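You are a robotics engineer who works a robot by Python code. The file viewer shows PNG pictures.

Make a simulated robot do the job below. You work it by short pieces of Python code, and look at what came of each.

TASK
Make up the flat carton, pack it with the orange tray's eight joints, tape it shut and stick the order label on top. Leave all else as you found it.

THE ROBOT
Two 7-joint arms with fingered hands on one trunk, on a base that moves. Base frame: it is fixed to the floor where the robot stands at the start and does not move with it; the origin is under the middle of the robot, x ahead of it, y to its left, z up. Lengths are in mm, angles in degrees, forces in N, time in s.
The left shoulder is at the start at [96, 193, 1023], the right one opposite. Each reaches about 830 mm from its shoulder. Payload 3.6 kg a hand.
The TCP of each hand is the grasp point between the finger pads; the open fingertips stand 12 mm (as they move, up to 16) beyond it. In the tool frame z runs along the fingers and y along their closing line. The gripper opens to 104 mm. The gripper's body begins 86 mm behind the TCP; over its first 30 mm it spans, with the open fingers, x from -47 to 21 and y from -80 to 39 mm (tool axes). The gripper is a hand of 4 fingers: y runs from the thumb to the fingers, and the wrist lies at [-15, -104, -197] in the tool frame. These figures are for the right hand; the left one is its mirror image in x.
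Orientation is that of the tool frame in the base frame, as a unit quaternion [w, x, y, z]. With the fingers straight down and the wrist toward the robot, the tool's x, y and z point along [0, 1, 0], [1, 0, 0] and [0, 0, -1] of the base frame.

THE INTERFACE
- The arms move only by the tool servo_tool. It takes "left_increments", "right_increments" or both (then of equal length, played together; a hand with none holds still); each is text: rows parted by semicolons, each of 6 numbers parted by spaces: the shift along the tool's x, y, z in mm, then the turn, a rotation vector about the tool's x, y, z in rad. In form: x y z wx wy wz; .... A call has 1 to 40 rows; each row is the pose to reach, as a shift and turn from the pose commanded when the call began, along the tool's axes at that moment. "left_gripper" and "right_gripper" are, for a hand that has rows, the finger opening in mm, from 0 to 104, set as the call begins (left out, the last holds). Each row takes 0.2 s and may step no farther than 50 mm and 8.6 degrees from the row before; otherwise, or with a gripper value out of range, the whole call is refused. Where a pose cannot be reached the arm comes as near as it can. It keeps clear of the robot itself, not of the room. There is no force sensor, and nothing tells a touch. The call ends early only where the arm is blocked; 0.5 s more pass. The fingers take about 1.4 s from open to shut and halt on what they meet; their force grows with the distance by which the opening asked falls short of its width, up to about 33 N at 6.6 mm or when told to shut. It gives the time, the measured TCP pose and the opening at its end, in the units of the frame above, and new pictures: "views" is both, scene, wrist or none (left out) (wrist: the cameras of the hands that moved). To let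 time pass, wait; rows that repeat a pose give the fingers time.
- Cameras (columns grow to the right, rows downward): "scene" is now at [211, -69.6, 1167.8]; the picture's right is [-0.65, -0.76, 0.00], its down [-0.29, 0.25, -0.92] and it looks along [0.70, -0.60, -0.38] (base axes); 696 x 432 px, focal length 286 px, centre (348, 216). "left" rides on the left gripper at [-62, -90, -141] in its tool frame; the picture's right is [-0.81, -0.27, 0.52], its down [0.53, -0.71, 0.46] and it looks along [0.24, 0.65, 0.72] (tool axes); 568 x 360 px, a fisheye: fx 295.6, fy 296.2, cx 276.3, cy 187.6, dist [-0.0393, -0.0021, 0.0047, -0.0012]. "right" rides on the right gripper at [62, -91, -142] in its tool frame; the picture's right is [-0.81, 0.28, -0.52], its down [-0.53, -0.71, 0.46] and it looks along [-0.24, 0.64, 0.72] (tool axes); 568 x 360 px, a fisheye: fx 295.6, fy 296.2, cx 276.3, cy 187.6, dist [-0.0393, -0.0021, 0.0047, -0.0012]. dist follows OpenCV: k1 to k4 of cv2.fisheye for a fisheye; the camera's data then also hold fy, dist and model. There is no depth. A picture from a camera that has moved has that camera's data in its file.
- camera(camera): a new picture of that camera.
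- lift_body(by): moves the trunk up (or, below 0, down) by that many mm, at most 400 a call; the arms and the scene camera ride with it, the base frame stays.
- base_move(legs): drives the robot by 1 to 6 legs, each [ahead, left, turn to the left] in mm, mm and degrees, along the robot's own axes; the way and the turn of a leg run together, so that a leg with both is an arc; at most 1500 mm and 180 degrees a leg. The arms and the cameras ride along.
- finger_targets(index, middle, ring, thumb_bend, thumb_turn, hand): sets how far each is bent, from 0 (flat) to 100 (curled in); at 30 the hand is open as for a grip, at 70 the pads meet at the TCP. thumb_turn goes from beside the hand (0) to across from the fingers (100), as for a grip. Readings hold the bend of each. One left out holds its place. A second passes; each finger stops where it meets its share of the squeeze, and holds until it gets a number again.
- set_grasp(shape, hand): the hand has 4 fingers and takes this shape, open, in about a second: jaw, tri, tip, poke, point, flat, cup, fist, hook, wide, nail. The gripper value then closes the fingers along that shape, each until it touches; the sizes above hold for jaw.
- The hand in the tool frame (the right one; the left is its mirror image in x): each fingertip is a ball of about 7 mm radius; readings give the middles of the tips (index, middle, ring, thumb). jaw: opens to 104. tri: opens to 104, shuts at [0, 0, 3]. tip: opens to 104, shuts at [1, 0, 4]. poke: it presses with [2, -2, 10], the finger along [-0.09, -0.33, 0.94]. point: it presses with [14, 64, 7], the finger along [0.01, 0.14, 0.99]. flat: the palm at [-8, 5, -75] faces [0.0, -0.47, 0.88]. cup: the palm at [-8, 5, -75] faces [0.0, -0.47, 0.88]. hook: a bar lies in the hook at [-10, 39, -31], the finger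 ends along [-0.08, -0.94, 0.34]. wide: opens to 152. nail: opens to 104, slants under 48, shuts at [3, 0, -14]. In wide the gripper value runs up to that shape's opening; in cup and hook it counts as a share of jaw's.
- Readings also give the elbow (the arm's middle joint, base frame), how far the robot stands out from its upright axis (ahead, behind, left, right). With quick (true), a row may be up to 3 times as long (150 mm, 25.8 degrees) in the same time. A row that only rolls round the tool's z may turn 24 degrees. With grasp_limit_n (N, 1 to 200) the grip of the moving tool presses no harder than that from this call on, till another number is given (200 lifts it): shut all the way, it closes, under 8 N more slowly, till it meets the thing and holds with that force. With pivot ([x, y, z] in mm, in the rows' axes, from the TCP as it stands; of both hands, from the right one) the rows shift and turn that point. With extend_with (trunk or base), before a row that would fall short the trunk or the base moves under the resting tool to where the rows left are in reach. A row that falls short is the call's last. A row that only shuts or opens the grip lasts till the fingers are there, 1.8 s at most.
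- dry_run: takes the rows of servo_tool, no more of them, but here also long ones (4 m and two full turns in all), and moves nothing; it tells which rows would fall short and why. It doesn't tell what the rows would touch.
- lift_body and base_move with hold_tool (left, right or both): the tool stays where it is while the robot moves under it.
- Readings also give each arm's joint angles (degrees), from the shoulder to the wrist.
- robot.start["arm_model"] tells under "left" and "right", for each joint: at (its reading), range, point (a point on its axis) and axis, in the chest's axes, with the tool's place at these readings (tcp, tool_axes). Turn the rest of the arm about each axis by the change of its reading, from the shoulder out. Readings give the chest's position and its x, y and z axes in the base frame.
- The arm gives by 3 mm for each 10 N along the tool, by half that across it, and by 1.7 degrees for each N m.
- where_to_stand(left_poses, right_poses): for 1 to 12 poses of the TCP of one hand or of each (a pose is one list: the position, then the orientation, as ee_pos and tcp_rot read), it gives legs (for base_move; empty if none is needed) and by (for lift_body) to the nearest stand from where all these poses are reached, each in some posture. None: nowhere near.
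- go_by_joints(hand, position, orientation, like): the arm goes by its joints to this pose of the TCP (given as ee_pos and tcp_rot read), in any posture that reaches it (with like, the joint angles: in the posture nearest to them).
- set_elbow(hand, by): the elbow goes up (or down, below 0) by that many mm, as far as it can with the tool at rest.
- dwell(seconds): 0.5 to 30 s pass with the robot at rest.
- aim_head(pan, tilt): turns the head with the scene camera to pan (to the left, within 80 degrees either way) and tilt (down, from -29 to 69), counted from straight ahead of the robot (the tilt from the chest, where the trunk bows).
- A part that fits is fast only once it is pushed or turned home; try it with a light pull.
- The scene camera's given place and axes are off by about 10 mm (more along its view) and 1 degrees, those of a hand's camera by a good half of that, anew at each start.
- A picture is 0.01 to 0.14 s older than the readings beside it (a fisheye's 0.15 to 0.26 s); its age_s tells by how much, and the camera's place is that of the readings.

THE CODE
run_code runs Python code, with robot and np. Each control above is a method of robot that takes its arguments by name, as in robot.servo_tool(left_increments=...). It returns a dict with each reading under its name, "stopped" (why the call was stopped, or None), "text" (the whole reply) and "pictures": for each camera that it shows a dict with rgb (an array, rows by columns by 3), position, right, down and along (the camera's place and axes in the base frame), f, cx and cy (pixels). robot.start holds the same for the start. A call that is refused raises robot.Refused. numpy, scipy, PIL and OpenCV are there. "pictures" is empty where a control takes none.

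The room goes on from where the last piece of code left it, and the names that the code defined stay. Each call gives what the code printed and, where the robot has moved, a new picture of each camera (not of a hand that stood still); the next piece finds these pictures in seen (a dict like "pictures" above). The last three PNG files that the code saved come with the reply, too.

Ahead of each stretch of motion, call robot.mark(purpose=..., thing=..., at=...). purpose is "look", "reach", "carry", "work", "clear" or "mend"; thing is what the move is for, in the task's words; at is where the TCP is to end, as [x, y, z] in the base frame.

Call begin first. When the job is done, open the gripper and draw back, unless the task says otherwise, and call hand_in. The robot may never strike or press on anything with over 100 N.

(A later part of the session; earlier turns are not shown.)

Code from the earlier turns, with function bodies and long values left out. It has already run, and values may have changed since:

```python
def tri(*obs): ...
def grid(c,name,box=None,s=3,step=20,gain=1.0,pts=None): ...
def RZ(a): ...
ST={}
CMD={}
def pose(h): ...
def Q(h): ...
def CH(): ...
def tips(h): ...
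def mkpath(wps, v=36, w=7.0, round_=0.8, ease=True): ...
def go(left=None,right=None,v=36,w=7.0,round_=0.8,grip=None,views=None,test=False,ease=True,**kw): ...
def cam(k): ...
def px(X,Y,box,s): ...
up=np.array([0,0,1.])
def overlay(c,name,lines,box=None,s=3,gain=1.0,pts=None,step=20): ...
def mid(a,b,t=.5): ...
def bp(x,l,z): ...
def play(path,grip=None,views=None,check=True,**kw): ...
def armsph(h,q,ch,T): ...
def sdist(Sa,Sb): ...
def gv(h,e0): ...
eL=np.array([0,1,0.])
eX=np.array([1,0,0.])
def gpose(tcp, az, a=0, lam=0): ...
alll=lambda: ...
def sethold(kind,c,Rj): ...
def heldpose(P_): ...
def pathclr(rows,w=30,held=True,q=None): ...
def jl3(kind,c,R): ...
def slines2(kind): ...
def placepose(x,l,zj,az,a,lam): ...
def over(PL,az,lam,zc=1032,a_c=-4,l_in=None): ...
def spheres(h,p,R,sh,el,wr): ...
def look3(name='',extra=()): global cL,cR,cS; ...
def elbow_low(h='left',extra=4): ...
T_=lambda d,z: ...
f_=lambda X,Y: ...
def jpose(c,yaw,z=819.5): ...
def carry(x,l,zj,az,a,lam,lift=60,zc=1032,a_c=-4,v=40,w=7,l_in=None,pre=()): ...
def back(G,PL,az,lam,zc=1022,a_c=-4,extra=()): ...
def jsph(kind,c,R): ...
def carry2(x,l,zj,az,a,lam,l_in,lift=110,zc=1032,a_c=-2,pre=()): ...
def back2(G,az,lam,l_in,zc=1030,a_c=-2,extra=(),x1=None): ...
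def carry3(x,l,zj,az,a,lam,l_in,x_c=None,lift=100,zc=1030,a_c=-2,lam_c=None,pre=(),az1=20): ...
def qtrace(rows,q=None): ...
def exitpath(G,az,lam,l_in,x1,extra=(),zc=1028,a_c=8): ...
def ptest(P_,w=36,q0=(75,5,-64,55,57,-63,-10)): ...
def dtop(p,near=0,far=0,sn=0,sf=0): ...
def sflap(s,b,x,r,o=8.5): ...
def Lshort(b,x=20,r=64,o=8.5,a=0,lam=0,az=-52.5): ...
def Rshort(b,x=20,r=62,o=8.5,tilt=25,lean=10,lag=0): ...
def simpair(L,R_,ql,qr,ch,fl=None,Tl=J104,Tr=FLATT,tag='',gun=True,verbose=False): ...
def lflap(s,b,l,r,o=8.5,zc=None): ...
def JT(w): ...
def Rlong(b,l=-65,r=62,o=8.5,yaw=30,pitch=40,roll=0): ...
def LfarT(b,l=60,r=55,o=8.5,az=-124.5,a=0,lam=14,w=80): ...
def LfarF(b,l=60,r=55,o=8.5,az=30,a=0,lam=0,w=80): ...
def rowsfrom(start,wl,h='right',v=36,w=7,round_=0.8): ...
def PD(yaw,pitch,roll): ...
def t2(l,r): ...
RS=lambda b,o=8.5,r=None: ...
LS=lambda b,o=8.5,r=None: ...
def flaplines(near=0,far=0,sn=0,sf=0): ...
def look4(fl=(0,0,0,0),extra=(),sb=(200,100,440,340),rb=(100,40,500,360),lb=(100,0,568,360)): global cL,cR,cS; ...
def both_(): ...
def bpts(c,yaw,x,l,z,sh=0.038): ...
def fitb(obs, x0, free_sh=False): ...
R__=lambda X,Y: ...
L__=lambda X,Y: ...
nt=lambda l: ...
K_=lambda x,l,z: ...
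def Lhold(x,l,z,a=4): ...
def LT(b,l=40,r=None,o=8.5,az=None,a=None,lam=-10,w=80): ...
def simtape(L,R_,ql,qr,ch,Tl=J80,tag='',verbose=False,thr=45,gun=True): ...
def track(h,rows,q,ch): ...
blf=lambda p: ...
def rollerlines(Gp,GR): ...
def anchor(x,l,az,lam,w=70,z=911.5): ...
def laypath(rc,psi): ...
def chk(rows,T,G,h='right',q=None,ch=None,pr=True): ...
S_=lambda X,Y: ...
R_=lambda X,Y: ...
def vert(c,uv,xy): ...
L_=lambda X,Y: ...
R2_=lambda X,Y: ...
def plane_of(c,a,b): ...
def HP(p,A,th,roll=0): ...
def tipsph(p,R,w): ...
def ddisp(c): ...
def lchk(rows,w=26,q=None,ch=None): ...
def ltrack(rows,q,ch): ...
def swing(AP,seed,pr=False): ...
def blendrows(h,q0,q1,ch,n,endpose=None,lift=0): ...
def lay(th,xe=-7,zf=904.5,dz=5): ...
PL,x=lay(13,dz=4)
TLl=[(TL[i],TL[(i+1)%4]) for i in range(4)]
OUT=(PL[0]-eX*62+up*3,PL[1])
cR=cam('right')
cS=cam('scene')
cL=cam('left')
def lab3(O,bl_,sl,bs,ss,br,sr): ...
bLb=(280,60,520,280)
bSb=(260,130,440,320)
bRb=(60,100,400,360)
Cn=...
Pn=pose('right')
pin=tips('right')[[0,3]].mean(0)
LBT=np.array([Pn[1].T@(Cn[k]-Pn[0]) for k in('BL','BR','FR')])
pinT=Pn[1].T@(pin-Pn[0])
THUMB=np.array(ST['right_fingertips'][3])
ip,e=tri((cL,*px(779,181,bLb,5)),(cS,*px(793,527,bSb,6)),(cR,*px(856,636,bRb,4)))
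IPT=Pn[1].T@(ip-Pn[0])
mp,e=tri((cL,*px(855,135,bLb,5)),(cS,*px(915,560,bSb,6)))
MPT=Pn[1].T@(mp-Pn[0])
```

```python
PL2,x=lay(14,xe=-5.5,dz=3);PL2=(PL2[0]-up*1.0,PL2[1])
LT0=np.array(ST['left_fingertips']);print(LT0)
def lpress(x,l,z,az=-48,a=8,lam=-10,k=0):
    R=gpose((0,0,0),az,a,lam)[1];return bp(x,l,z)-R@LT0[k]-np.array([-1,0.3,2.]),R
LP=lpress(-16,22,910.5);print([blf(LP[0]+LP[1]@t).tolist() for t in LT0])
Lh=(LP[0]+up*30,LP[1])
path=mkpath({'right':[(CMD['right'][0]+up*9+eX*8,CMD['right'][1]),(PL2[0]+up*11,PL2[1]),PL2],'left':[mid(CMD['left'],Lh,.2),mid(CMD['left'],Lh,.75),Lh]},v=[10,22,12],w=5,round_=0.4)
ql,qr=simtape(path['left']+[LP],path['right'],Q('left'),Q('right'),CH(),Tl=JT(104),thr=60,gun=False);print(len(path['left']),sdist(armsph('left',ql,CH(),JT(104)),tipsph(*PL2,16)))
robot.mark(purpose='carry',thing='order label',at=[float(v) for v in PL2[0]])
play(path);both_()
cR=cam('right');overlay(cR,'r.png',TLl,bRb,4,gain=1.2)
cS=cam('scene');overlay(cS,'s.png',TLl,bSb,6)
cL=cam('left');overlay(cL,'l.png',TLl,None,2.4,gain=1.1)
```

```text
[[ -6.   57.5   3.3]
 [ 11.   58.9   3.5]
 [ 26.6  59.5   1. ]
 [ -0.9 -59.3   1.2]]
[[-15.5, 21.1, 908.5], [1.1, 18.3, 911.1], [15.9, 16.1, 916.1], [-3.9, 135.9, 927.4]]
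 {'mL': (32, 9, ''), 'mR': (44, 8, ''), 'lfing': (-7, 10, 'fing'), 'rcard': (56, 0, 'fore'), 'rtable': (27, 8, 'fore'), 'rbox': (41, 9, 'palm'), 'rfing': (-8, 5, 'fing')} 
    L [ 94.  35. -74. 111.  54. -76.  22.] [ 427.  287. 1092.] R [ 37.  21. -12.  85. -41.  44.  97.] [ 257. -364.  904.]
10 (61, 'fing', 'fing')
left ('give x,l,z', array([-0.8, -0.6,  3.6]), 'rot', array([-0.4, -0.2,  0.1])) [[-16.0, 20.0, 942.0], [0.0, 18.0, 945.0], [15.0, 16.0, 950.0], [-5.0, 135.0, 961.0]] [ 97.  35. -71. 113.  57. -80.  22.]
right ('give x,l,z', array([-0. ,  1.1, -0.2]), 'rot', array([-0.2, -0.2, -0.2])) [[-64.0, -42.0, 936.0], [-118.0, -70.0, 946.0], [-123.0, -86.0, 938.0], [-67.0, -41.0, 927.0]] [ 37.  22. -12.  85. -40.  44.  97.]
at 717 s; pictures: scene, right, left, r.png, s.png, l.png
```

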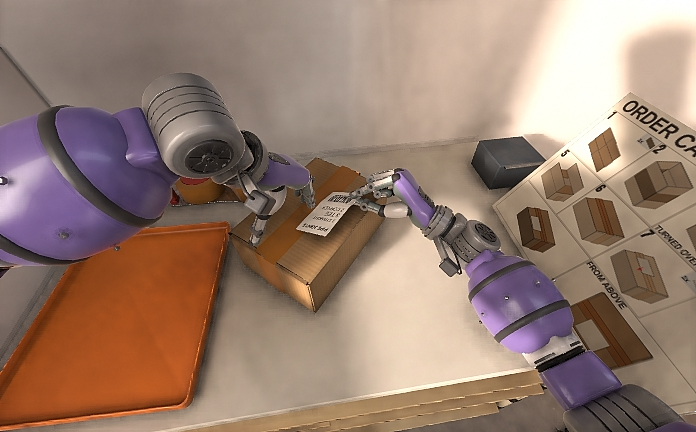

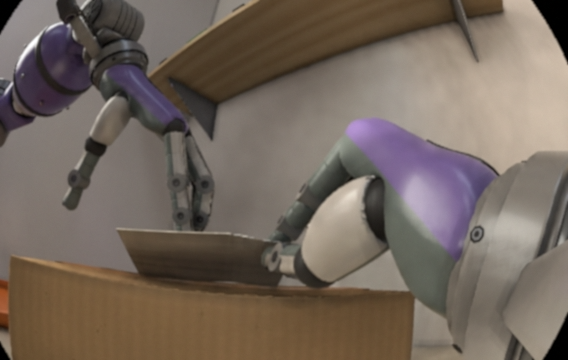

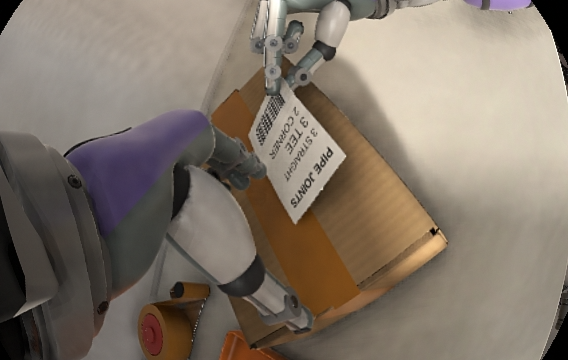

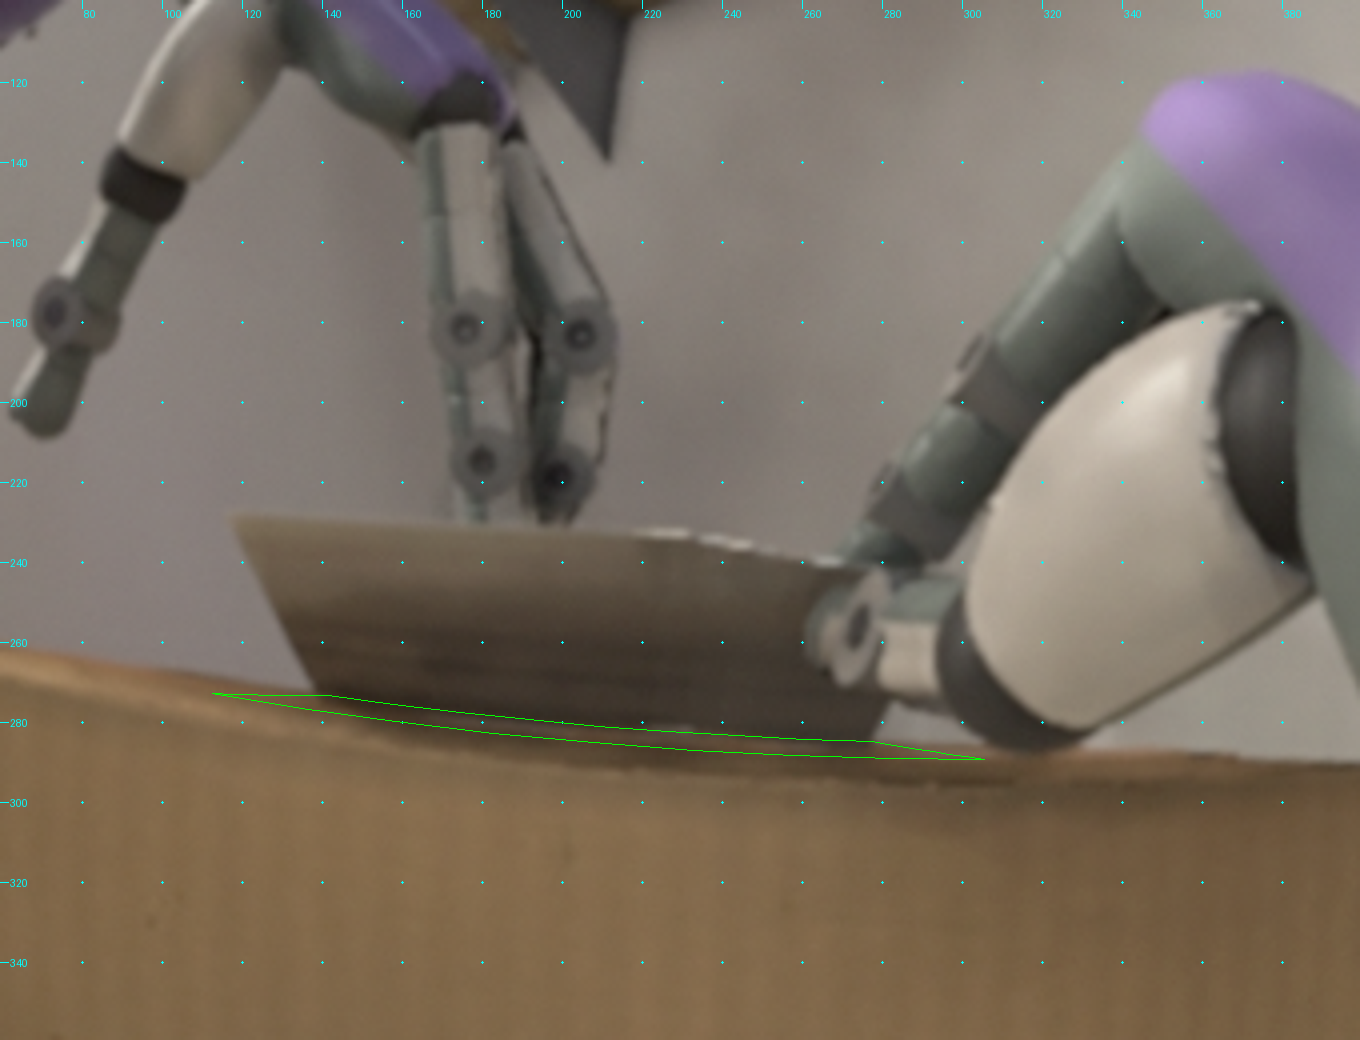

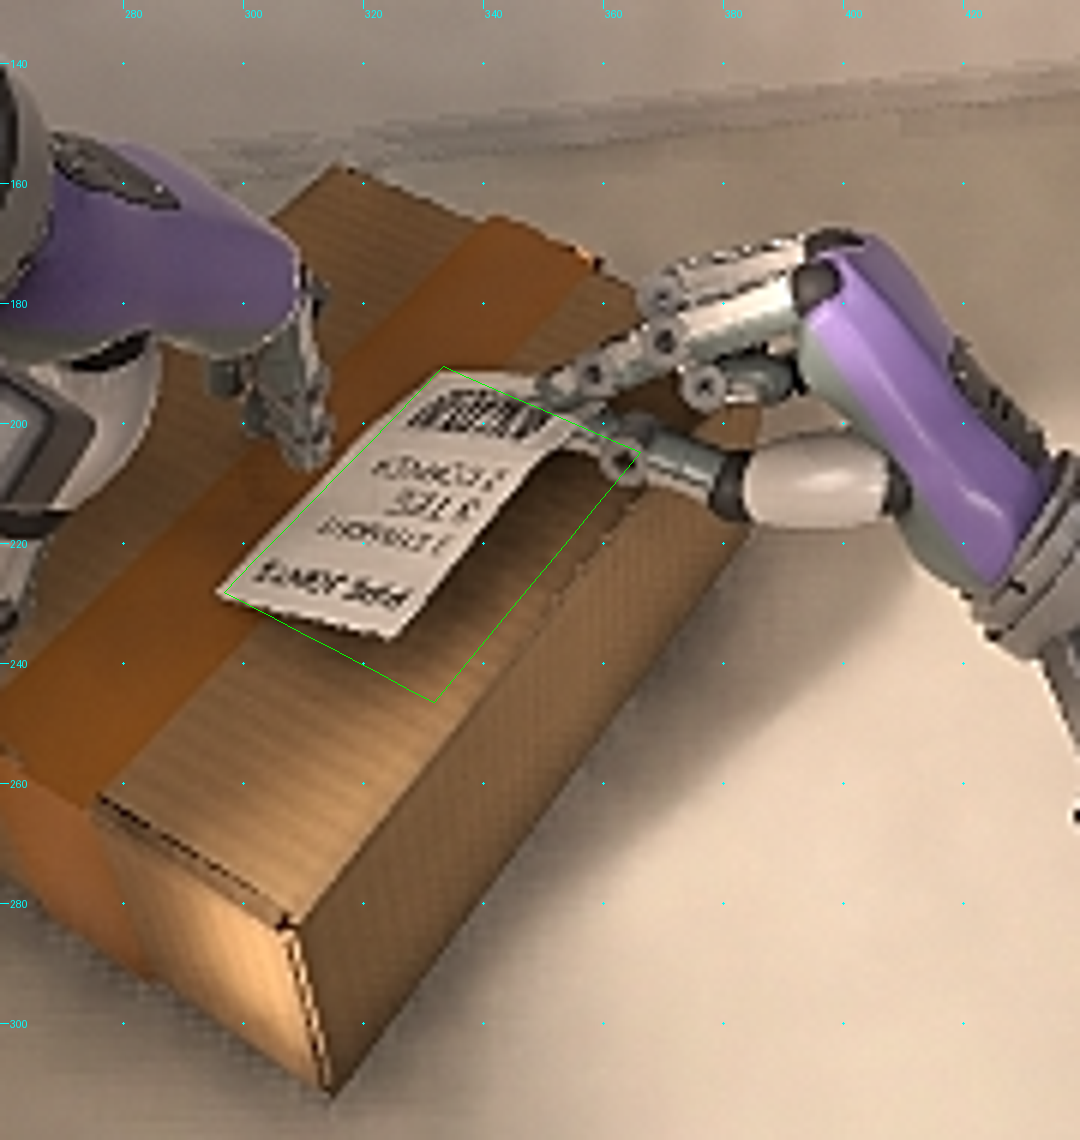

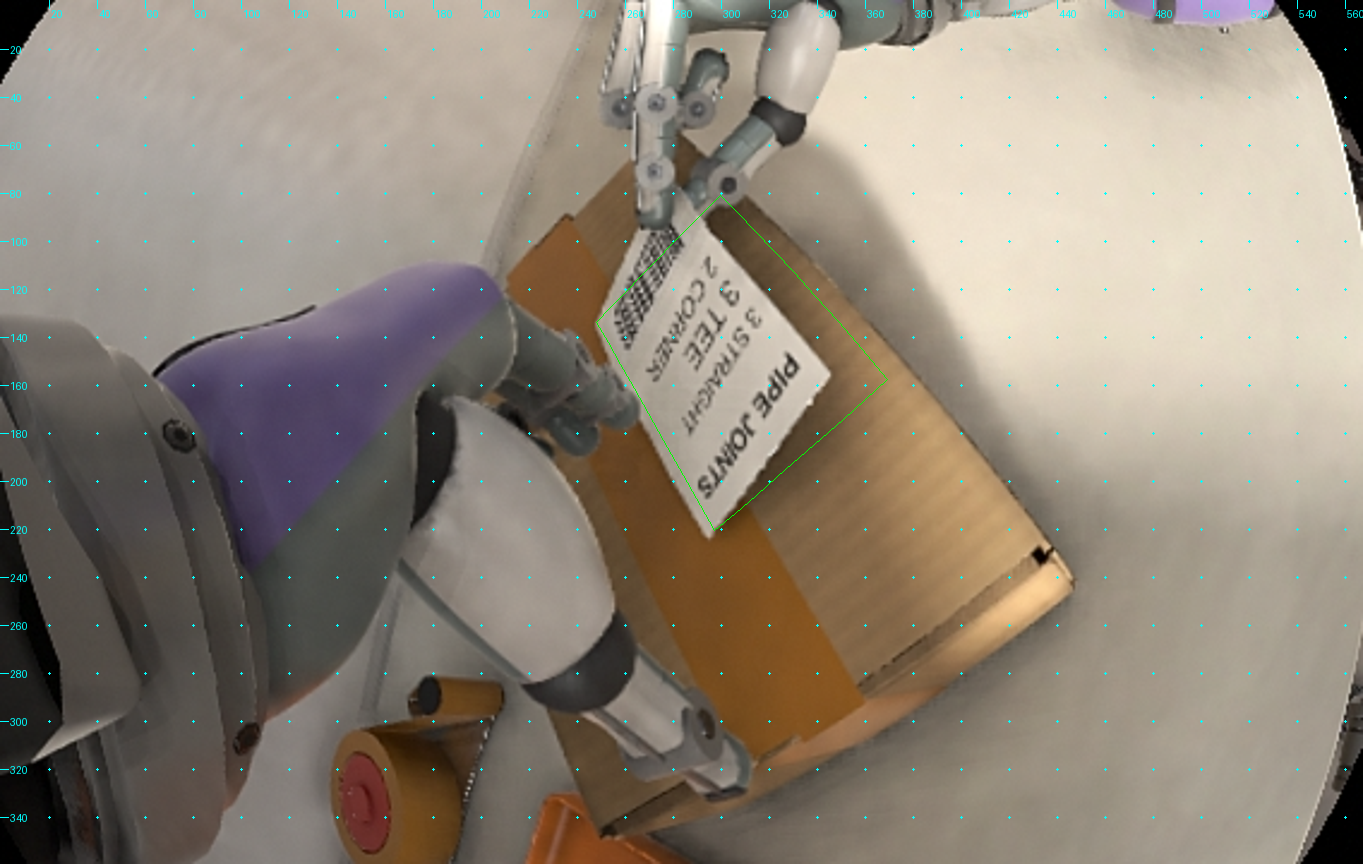

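```python
LP=(Lh[0]-up*31.5,Lh[1]);eLf=pose('left')[0]-CMD['left'][0]
robot.mark(purpose='work',thing='press the order label on',at=[float(v) for v in LP[0]])
go(left=[(LP[0]+up*10,LP[1]),LP],v=[14,4],round_=0.3);print(gv('left',eLf),[blf(t).tolist() for t in tips('left')],gv('right',np.zeros(3)),ST['right_fingertips'])
cR=cam('right');overlay(cR,'r.png',TLl,bRb,4,gain=1.2)
cS=cam('scene');overlay(cS,'s.png',TLl,bSb,6)
cL=cam('left');overlay(cL,'l.png',TLl,(180,20,460,300),4,gain=1.1)
```

```text
('give x,l,z', array([ 0.8,  0.3, -0.2]), 'rot', array([-0.6, -0.1, -0.1])) [[-16.4, 18.6, 911.0], [1.0, 17.9, 913.5], [15.8, 15.8, 918.6], [-3.9, 135.7, 928.7]] ('give x,l,z', array([-0.2,  1.1,  0.2]), 'rot', array([-0.3, -0.1, -0.2])) [[1.9, -1.2, 2.2], [-7.8, -1.8, -58.2], [-24.5, -4.9, -66.0], [0.2, -9.9, 2.5]]
at 720 s; pictures: scene, left, r.png, s.png, l.png
```

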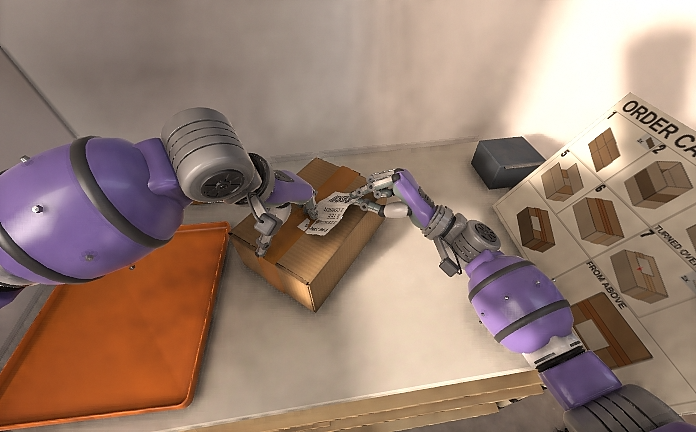

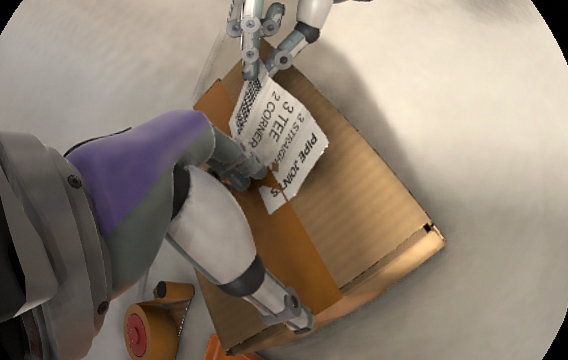

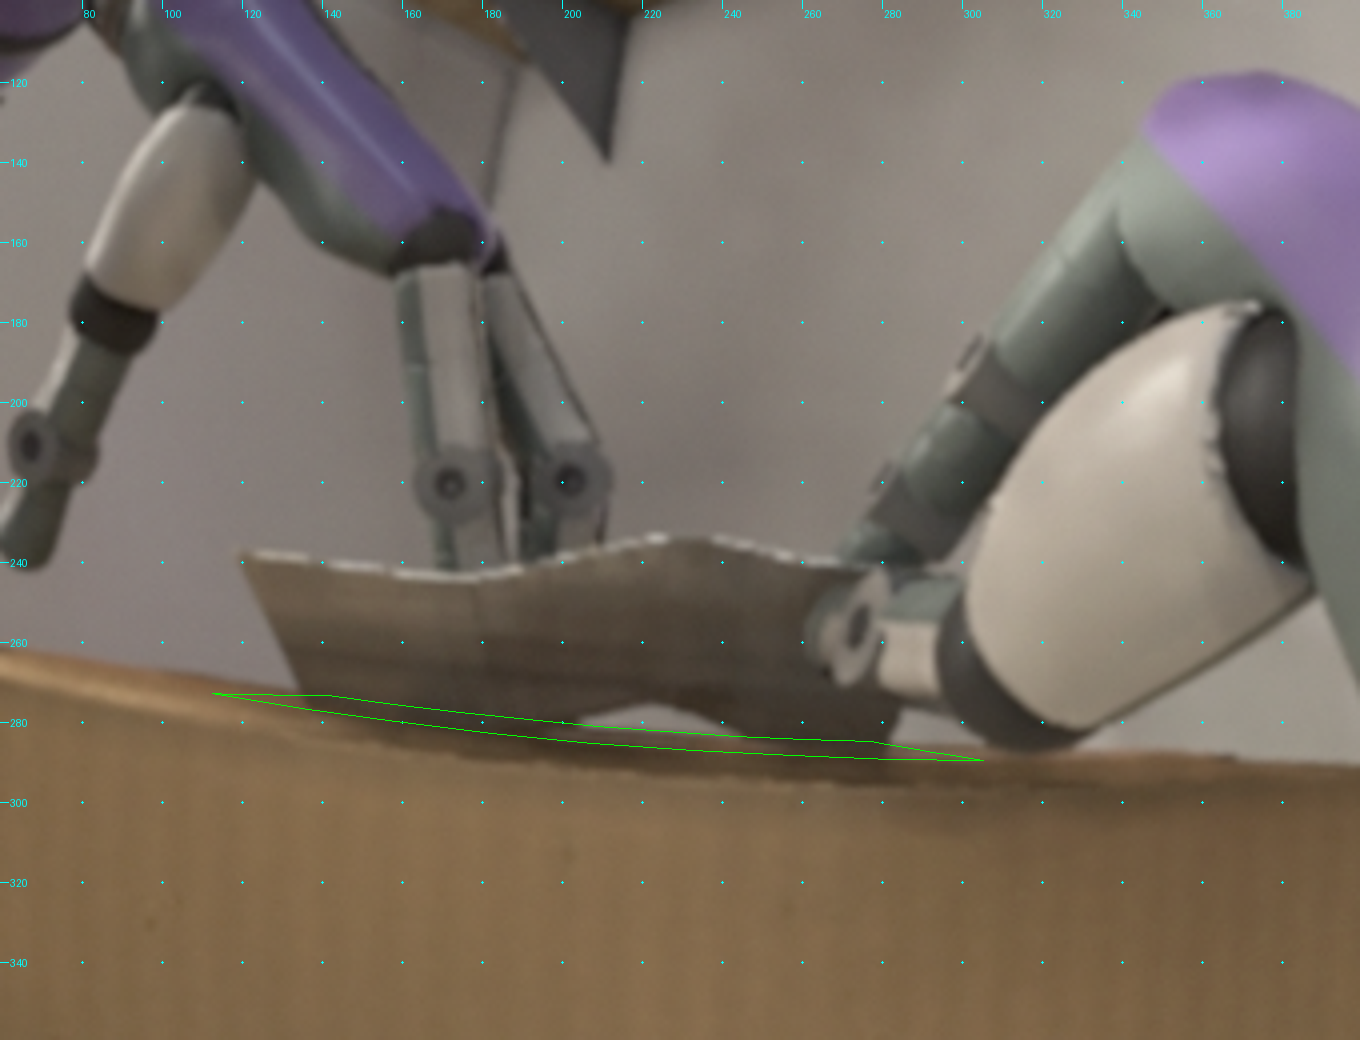

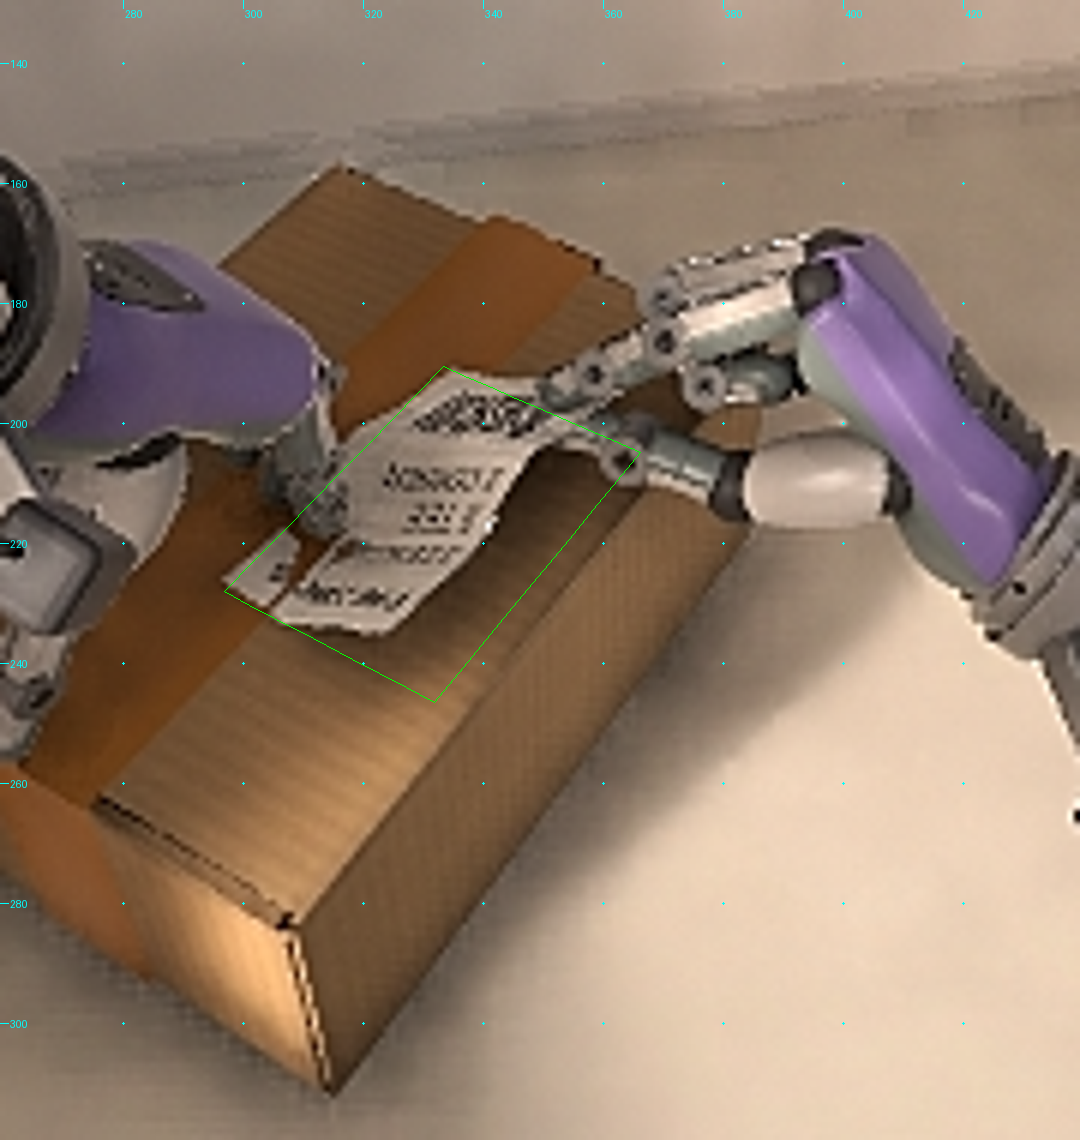

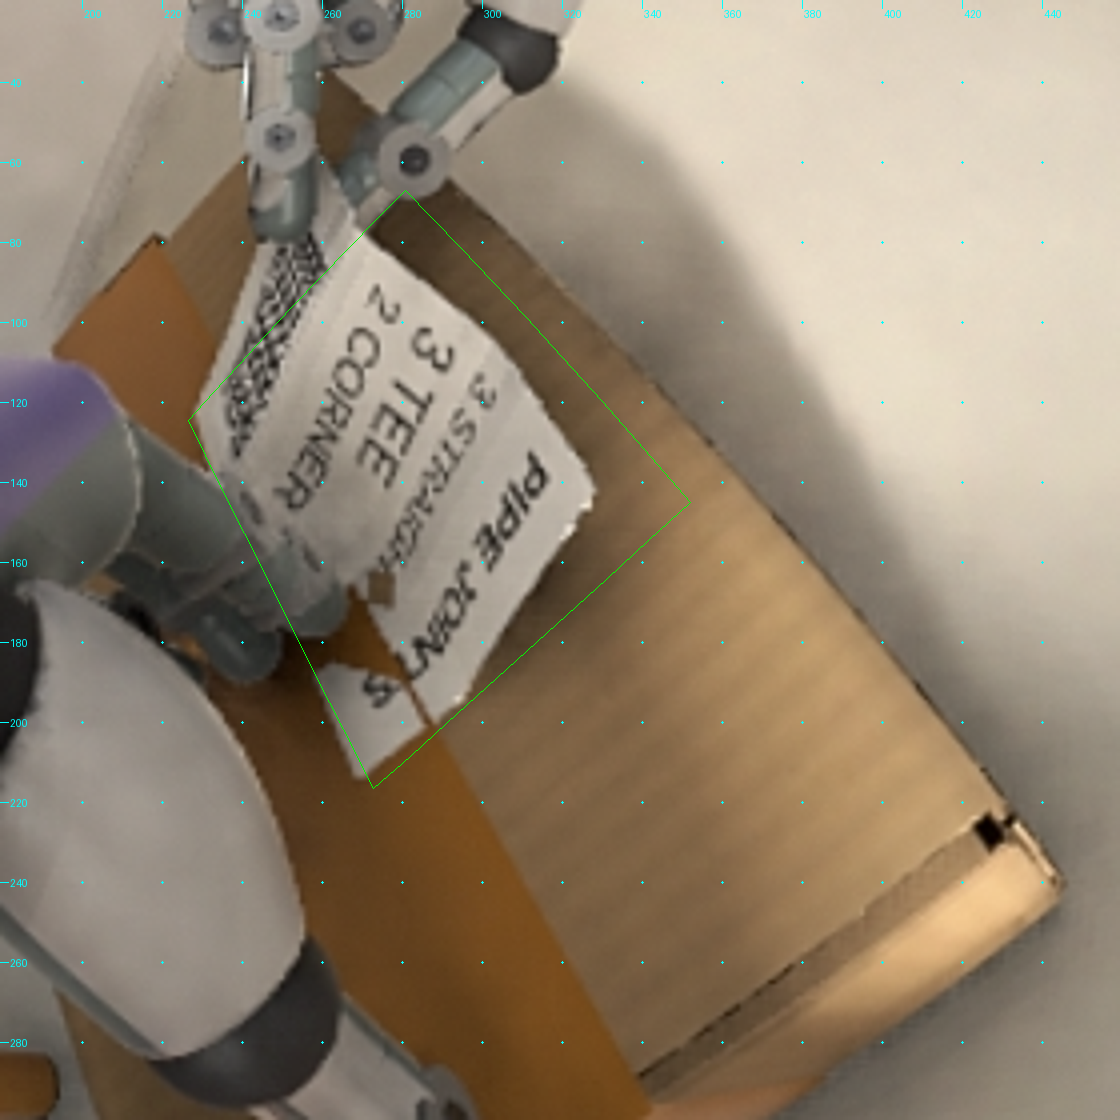

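```python
LP=(LP[0]-up*3.5,LP[1]);go(left=[LP],v=4);print(gv('left',eLf),[blf(t).tolist() for t in tips('left')[:2]])
OUT=(PL2[0]-eX*48-eL*14+up*2,PL2[1])
robot.mark(purpose='clear',thing='order label',at=[float(v) for v in OUT[0]])
play({'right':[(PL2[0]+up*1-eX*1.5,PL2[1]),(PL2[0]+up*1.5-eX*3,PL2[1])]},grip={'right':16},grasp_limit_n=200)
go(right=[OUT],v=9);print(gv('right',np.zeros(3)),[blf(t).tolist() for t in tips('right')[[0,3]]],gv('left',eLf))
cR=cam('right');overlay(cR,'r.png',TLl,bRb,4,gain=1.2)
cS=cam('scene');overlay(cS,'s.png',TLl,bSb,6)
cL=cam('left');overlay(cL,'l.png',TLl,(180,20,460,300),4,gain=1.1)
```

```text
('give x,l,z', array([ 0.6, -0.3,  2.8]), 'rot', array([-1. ,  0. , -0.2])) [[-16.8, 17.9, 911.0], [0.6, 17.2, 913.4]]
('give x,l,z', array([-0.9,  0.1,  0.3]), 'rot', array([-0.3, -0.1, -0.2])) [[-107.0, -63.6, 951.2], [-118.2, -52.7, 920.3]] ('give x,l,z', array([ 0.6, -0.3,  2.6]), 'rot', array([-1.2, -0.2, -0.4]))
at 725 s; pictures: scene, right, r.png, s.png, l.png
```

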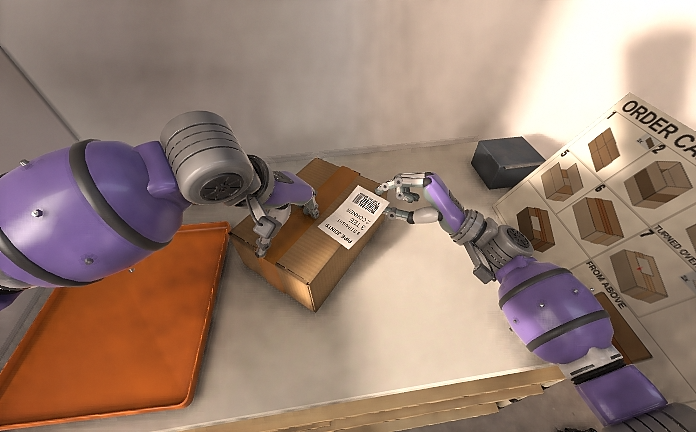

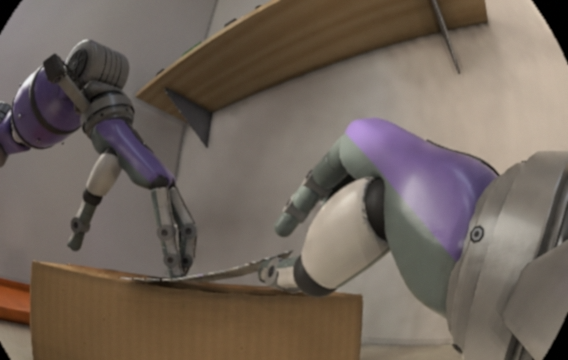

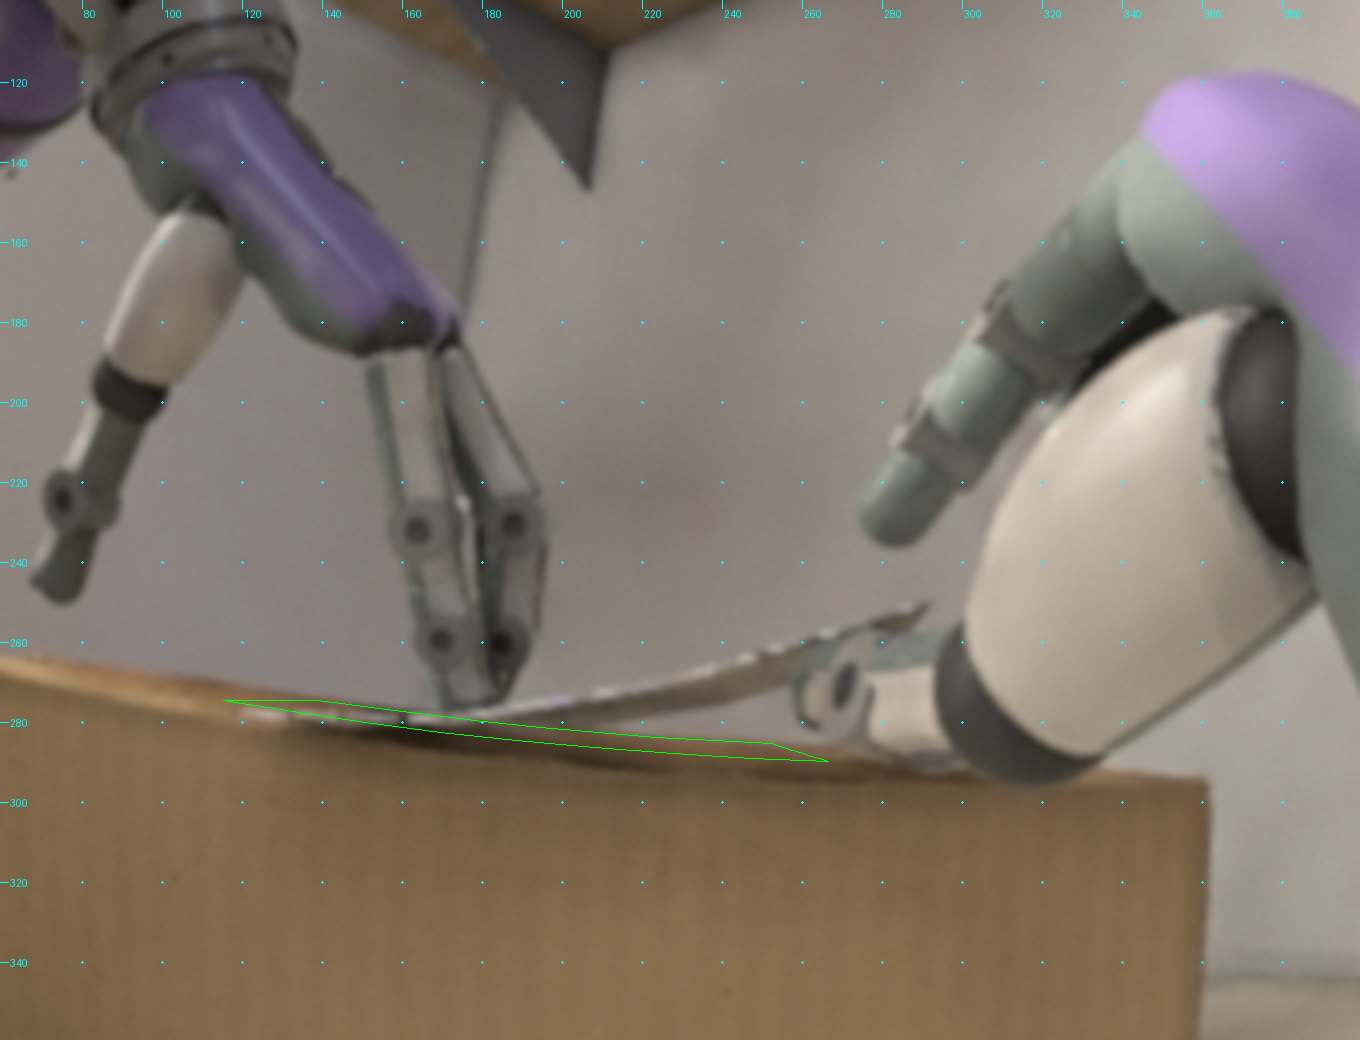

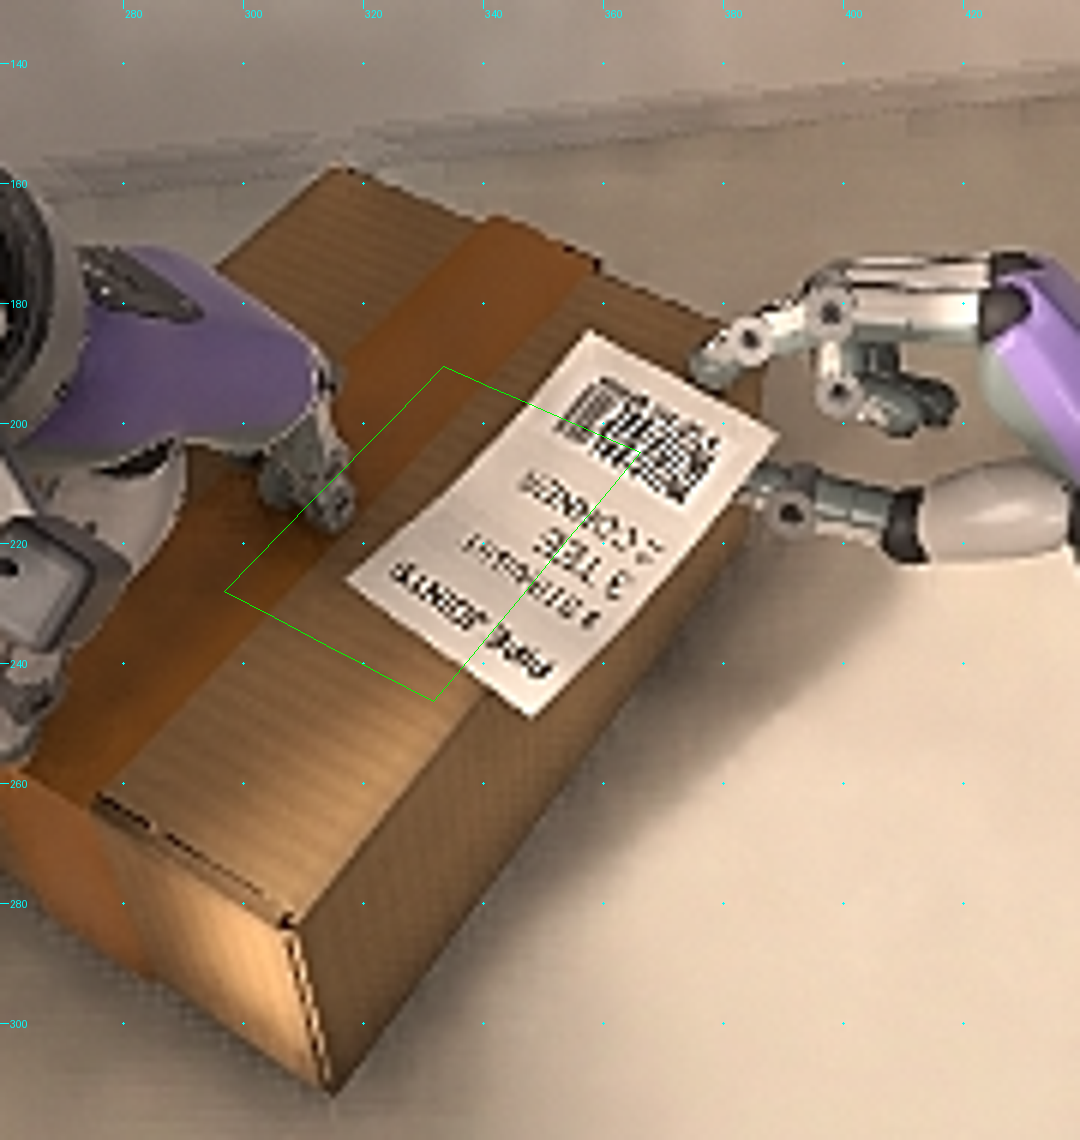

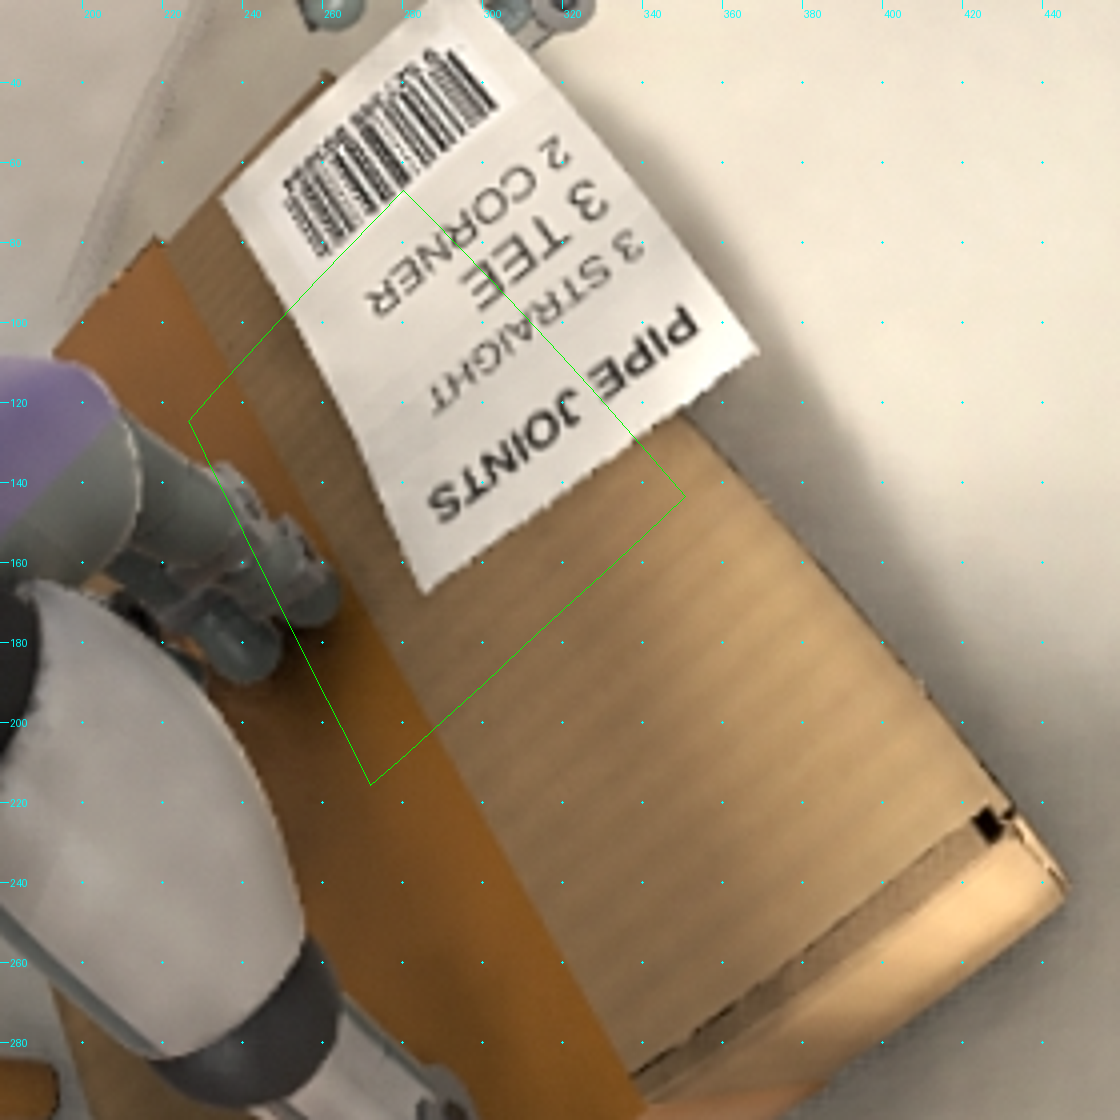

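```python
bL2=(180,20,460,300)
Cn=lab3({'BL':((760,353),(531,717),None),'BR':((425,596),(346,580),None),'FR':((219,198),(589,329),None),'FL':(None,(780,434),(931,602))},bL2,4,bSb,6,bRb,4)
print([round(np.linalg.norm(Cn[a]-Cn[b])) for a,b in(('BL','BR'),('BR','FR'),('FR','FL'),('FL','BL'))],[blf(t).tolist() for t in tips('right')],ST['right_fingertips'])
Pn=pose('right');print('IP',blf(Pn[0]+Pn[1]@(IPT+[-7,-4,0])))
grid(cR,'r.png',(200,210,360,320),8,gain=1.4)
```

```text
BL [-109.1   47.1  905.9] [0.3, 0.3]
BR [-35.   34.2 905.1] [0.2, 0.2]
FR [-53.  -74.7 929.8] [0.1, 0.1]
FL [-127.   -63.2  931.7] [0.4, 0.4]
[75, 113, 75, 115] [[-107.0, -63.6, 951.2], [-157.7, -81.5, 943.6], [-162.1, -97.3, 935.7], [-118.2, -52.7, 920.3]] [[0.3, 14.5, 2.6], [-8.5, -3.9, -47.8], [-24.8, -7.2, -54.9], [-0.2, -20.1, 3.2]]
IP [-137.3  -56.   920. ]
at 725 s; pictures: r.png
```

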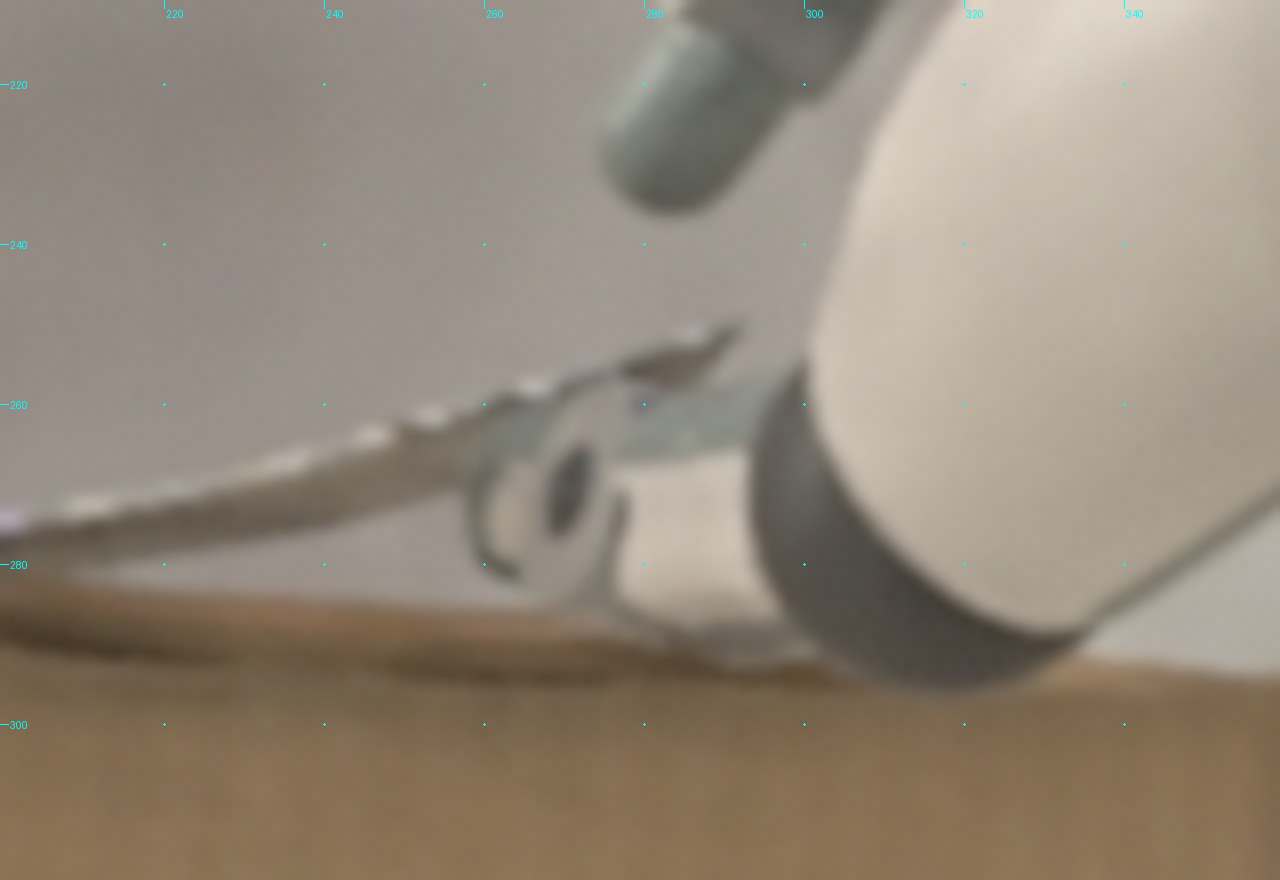

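```python
th0=tips('right')[3];th1=bp(-74.5,-43,th0[2]+2.5)
TR=(th1+RZ(8.5)@(CMD['right'][0]-th0),RZ(8.5)@CMD['right'][1])
def lpress(x,l,z,az=-48,a=8,lam=2,k=1):
    R=gpose((0,0,0),az,a,lam)[1];return bp(x,l,z)-R@LT0[k]-eLf,R
Lh=lpress(-44,36,945);print([blf(Lh[0]+eLf+Lh[1]@t).tolist() for t in LT0])
path=mkpath({'right':[(CMD['right'][0]+up*2.5,CMD['right'][1]),TR],'left':[(CMD['left'][0]+up*30,CMD['left'][1]),Lh]},v=[14,9],w=3,round_=0.3)
ql,qr=simtape(path['left'],path['right'],Q('left'),Q('right'),CH(),Tl=JT(104),thr=40,gun=False)
robot.mark(purpose='mend',thing='order label',at=[float(v) for v in TR[0]])
play(path);both_()
cR=cam('right');overlay(cR,'r.png',TLl,bRb,4,gain=1.2)
cS=cam('scene');overlay(cS,'s.png',TLl,bSb,6)
cL=cam('left');overlay(cL,'l.png',TLl,bL2,4,gain=1.1)
```

```text
[[-60.8, 38.8, 946.0], [-44.0, 36.0, 945.0], [-28.5, 33.7, 946.8], [-45.3, 153.3, 964.1]]
 {'mL': (29, 9, ''), 'lfing': (-8, 0, 'fing'), 'rtable': (30, 0, 'fore'), 'rfing': (-8, 8, 'fing')} 
    L [ 94.  37. -67. 115.  66. -78.  25.] [ 423.  293. 1091.] R [ 44.  24. -15.  77. -38.  54. 100.] [ 286. -378.  919.]
left ('give x,l,z', array([-1.8, -0.2,  1.4]), 'rot', array([-0.1, -0.2, -0.3])) [[-62.0, 39.0, 944.0], [-45.0, 35.0, 943.0], [-30.0, 34.0, 945.0], [-46.0, 154.0, 962.0]] [ 94.  37. -67. 116.  66. -78.  25.]
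right ('give x,l,z', array([ 1.2, -0.5, -0.2]), 'rot', array([ 0.2,  0.1, -0.1])) [[-60.0, -53.0, 953.0], [-107.0, -78.0, 946.0], [-109.0, -94.0, 938.0], [-73.0, -43.0, 922.0]] [ 44.  24. -14.  78. -39.  54. 101.]
at 728 s; pictures: scene, right, left, r.png, s.png, l.png
```

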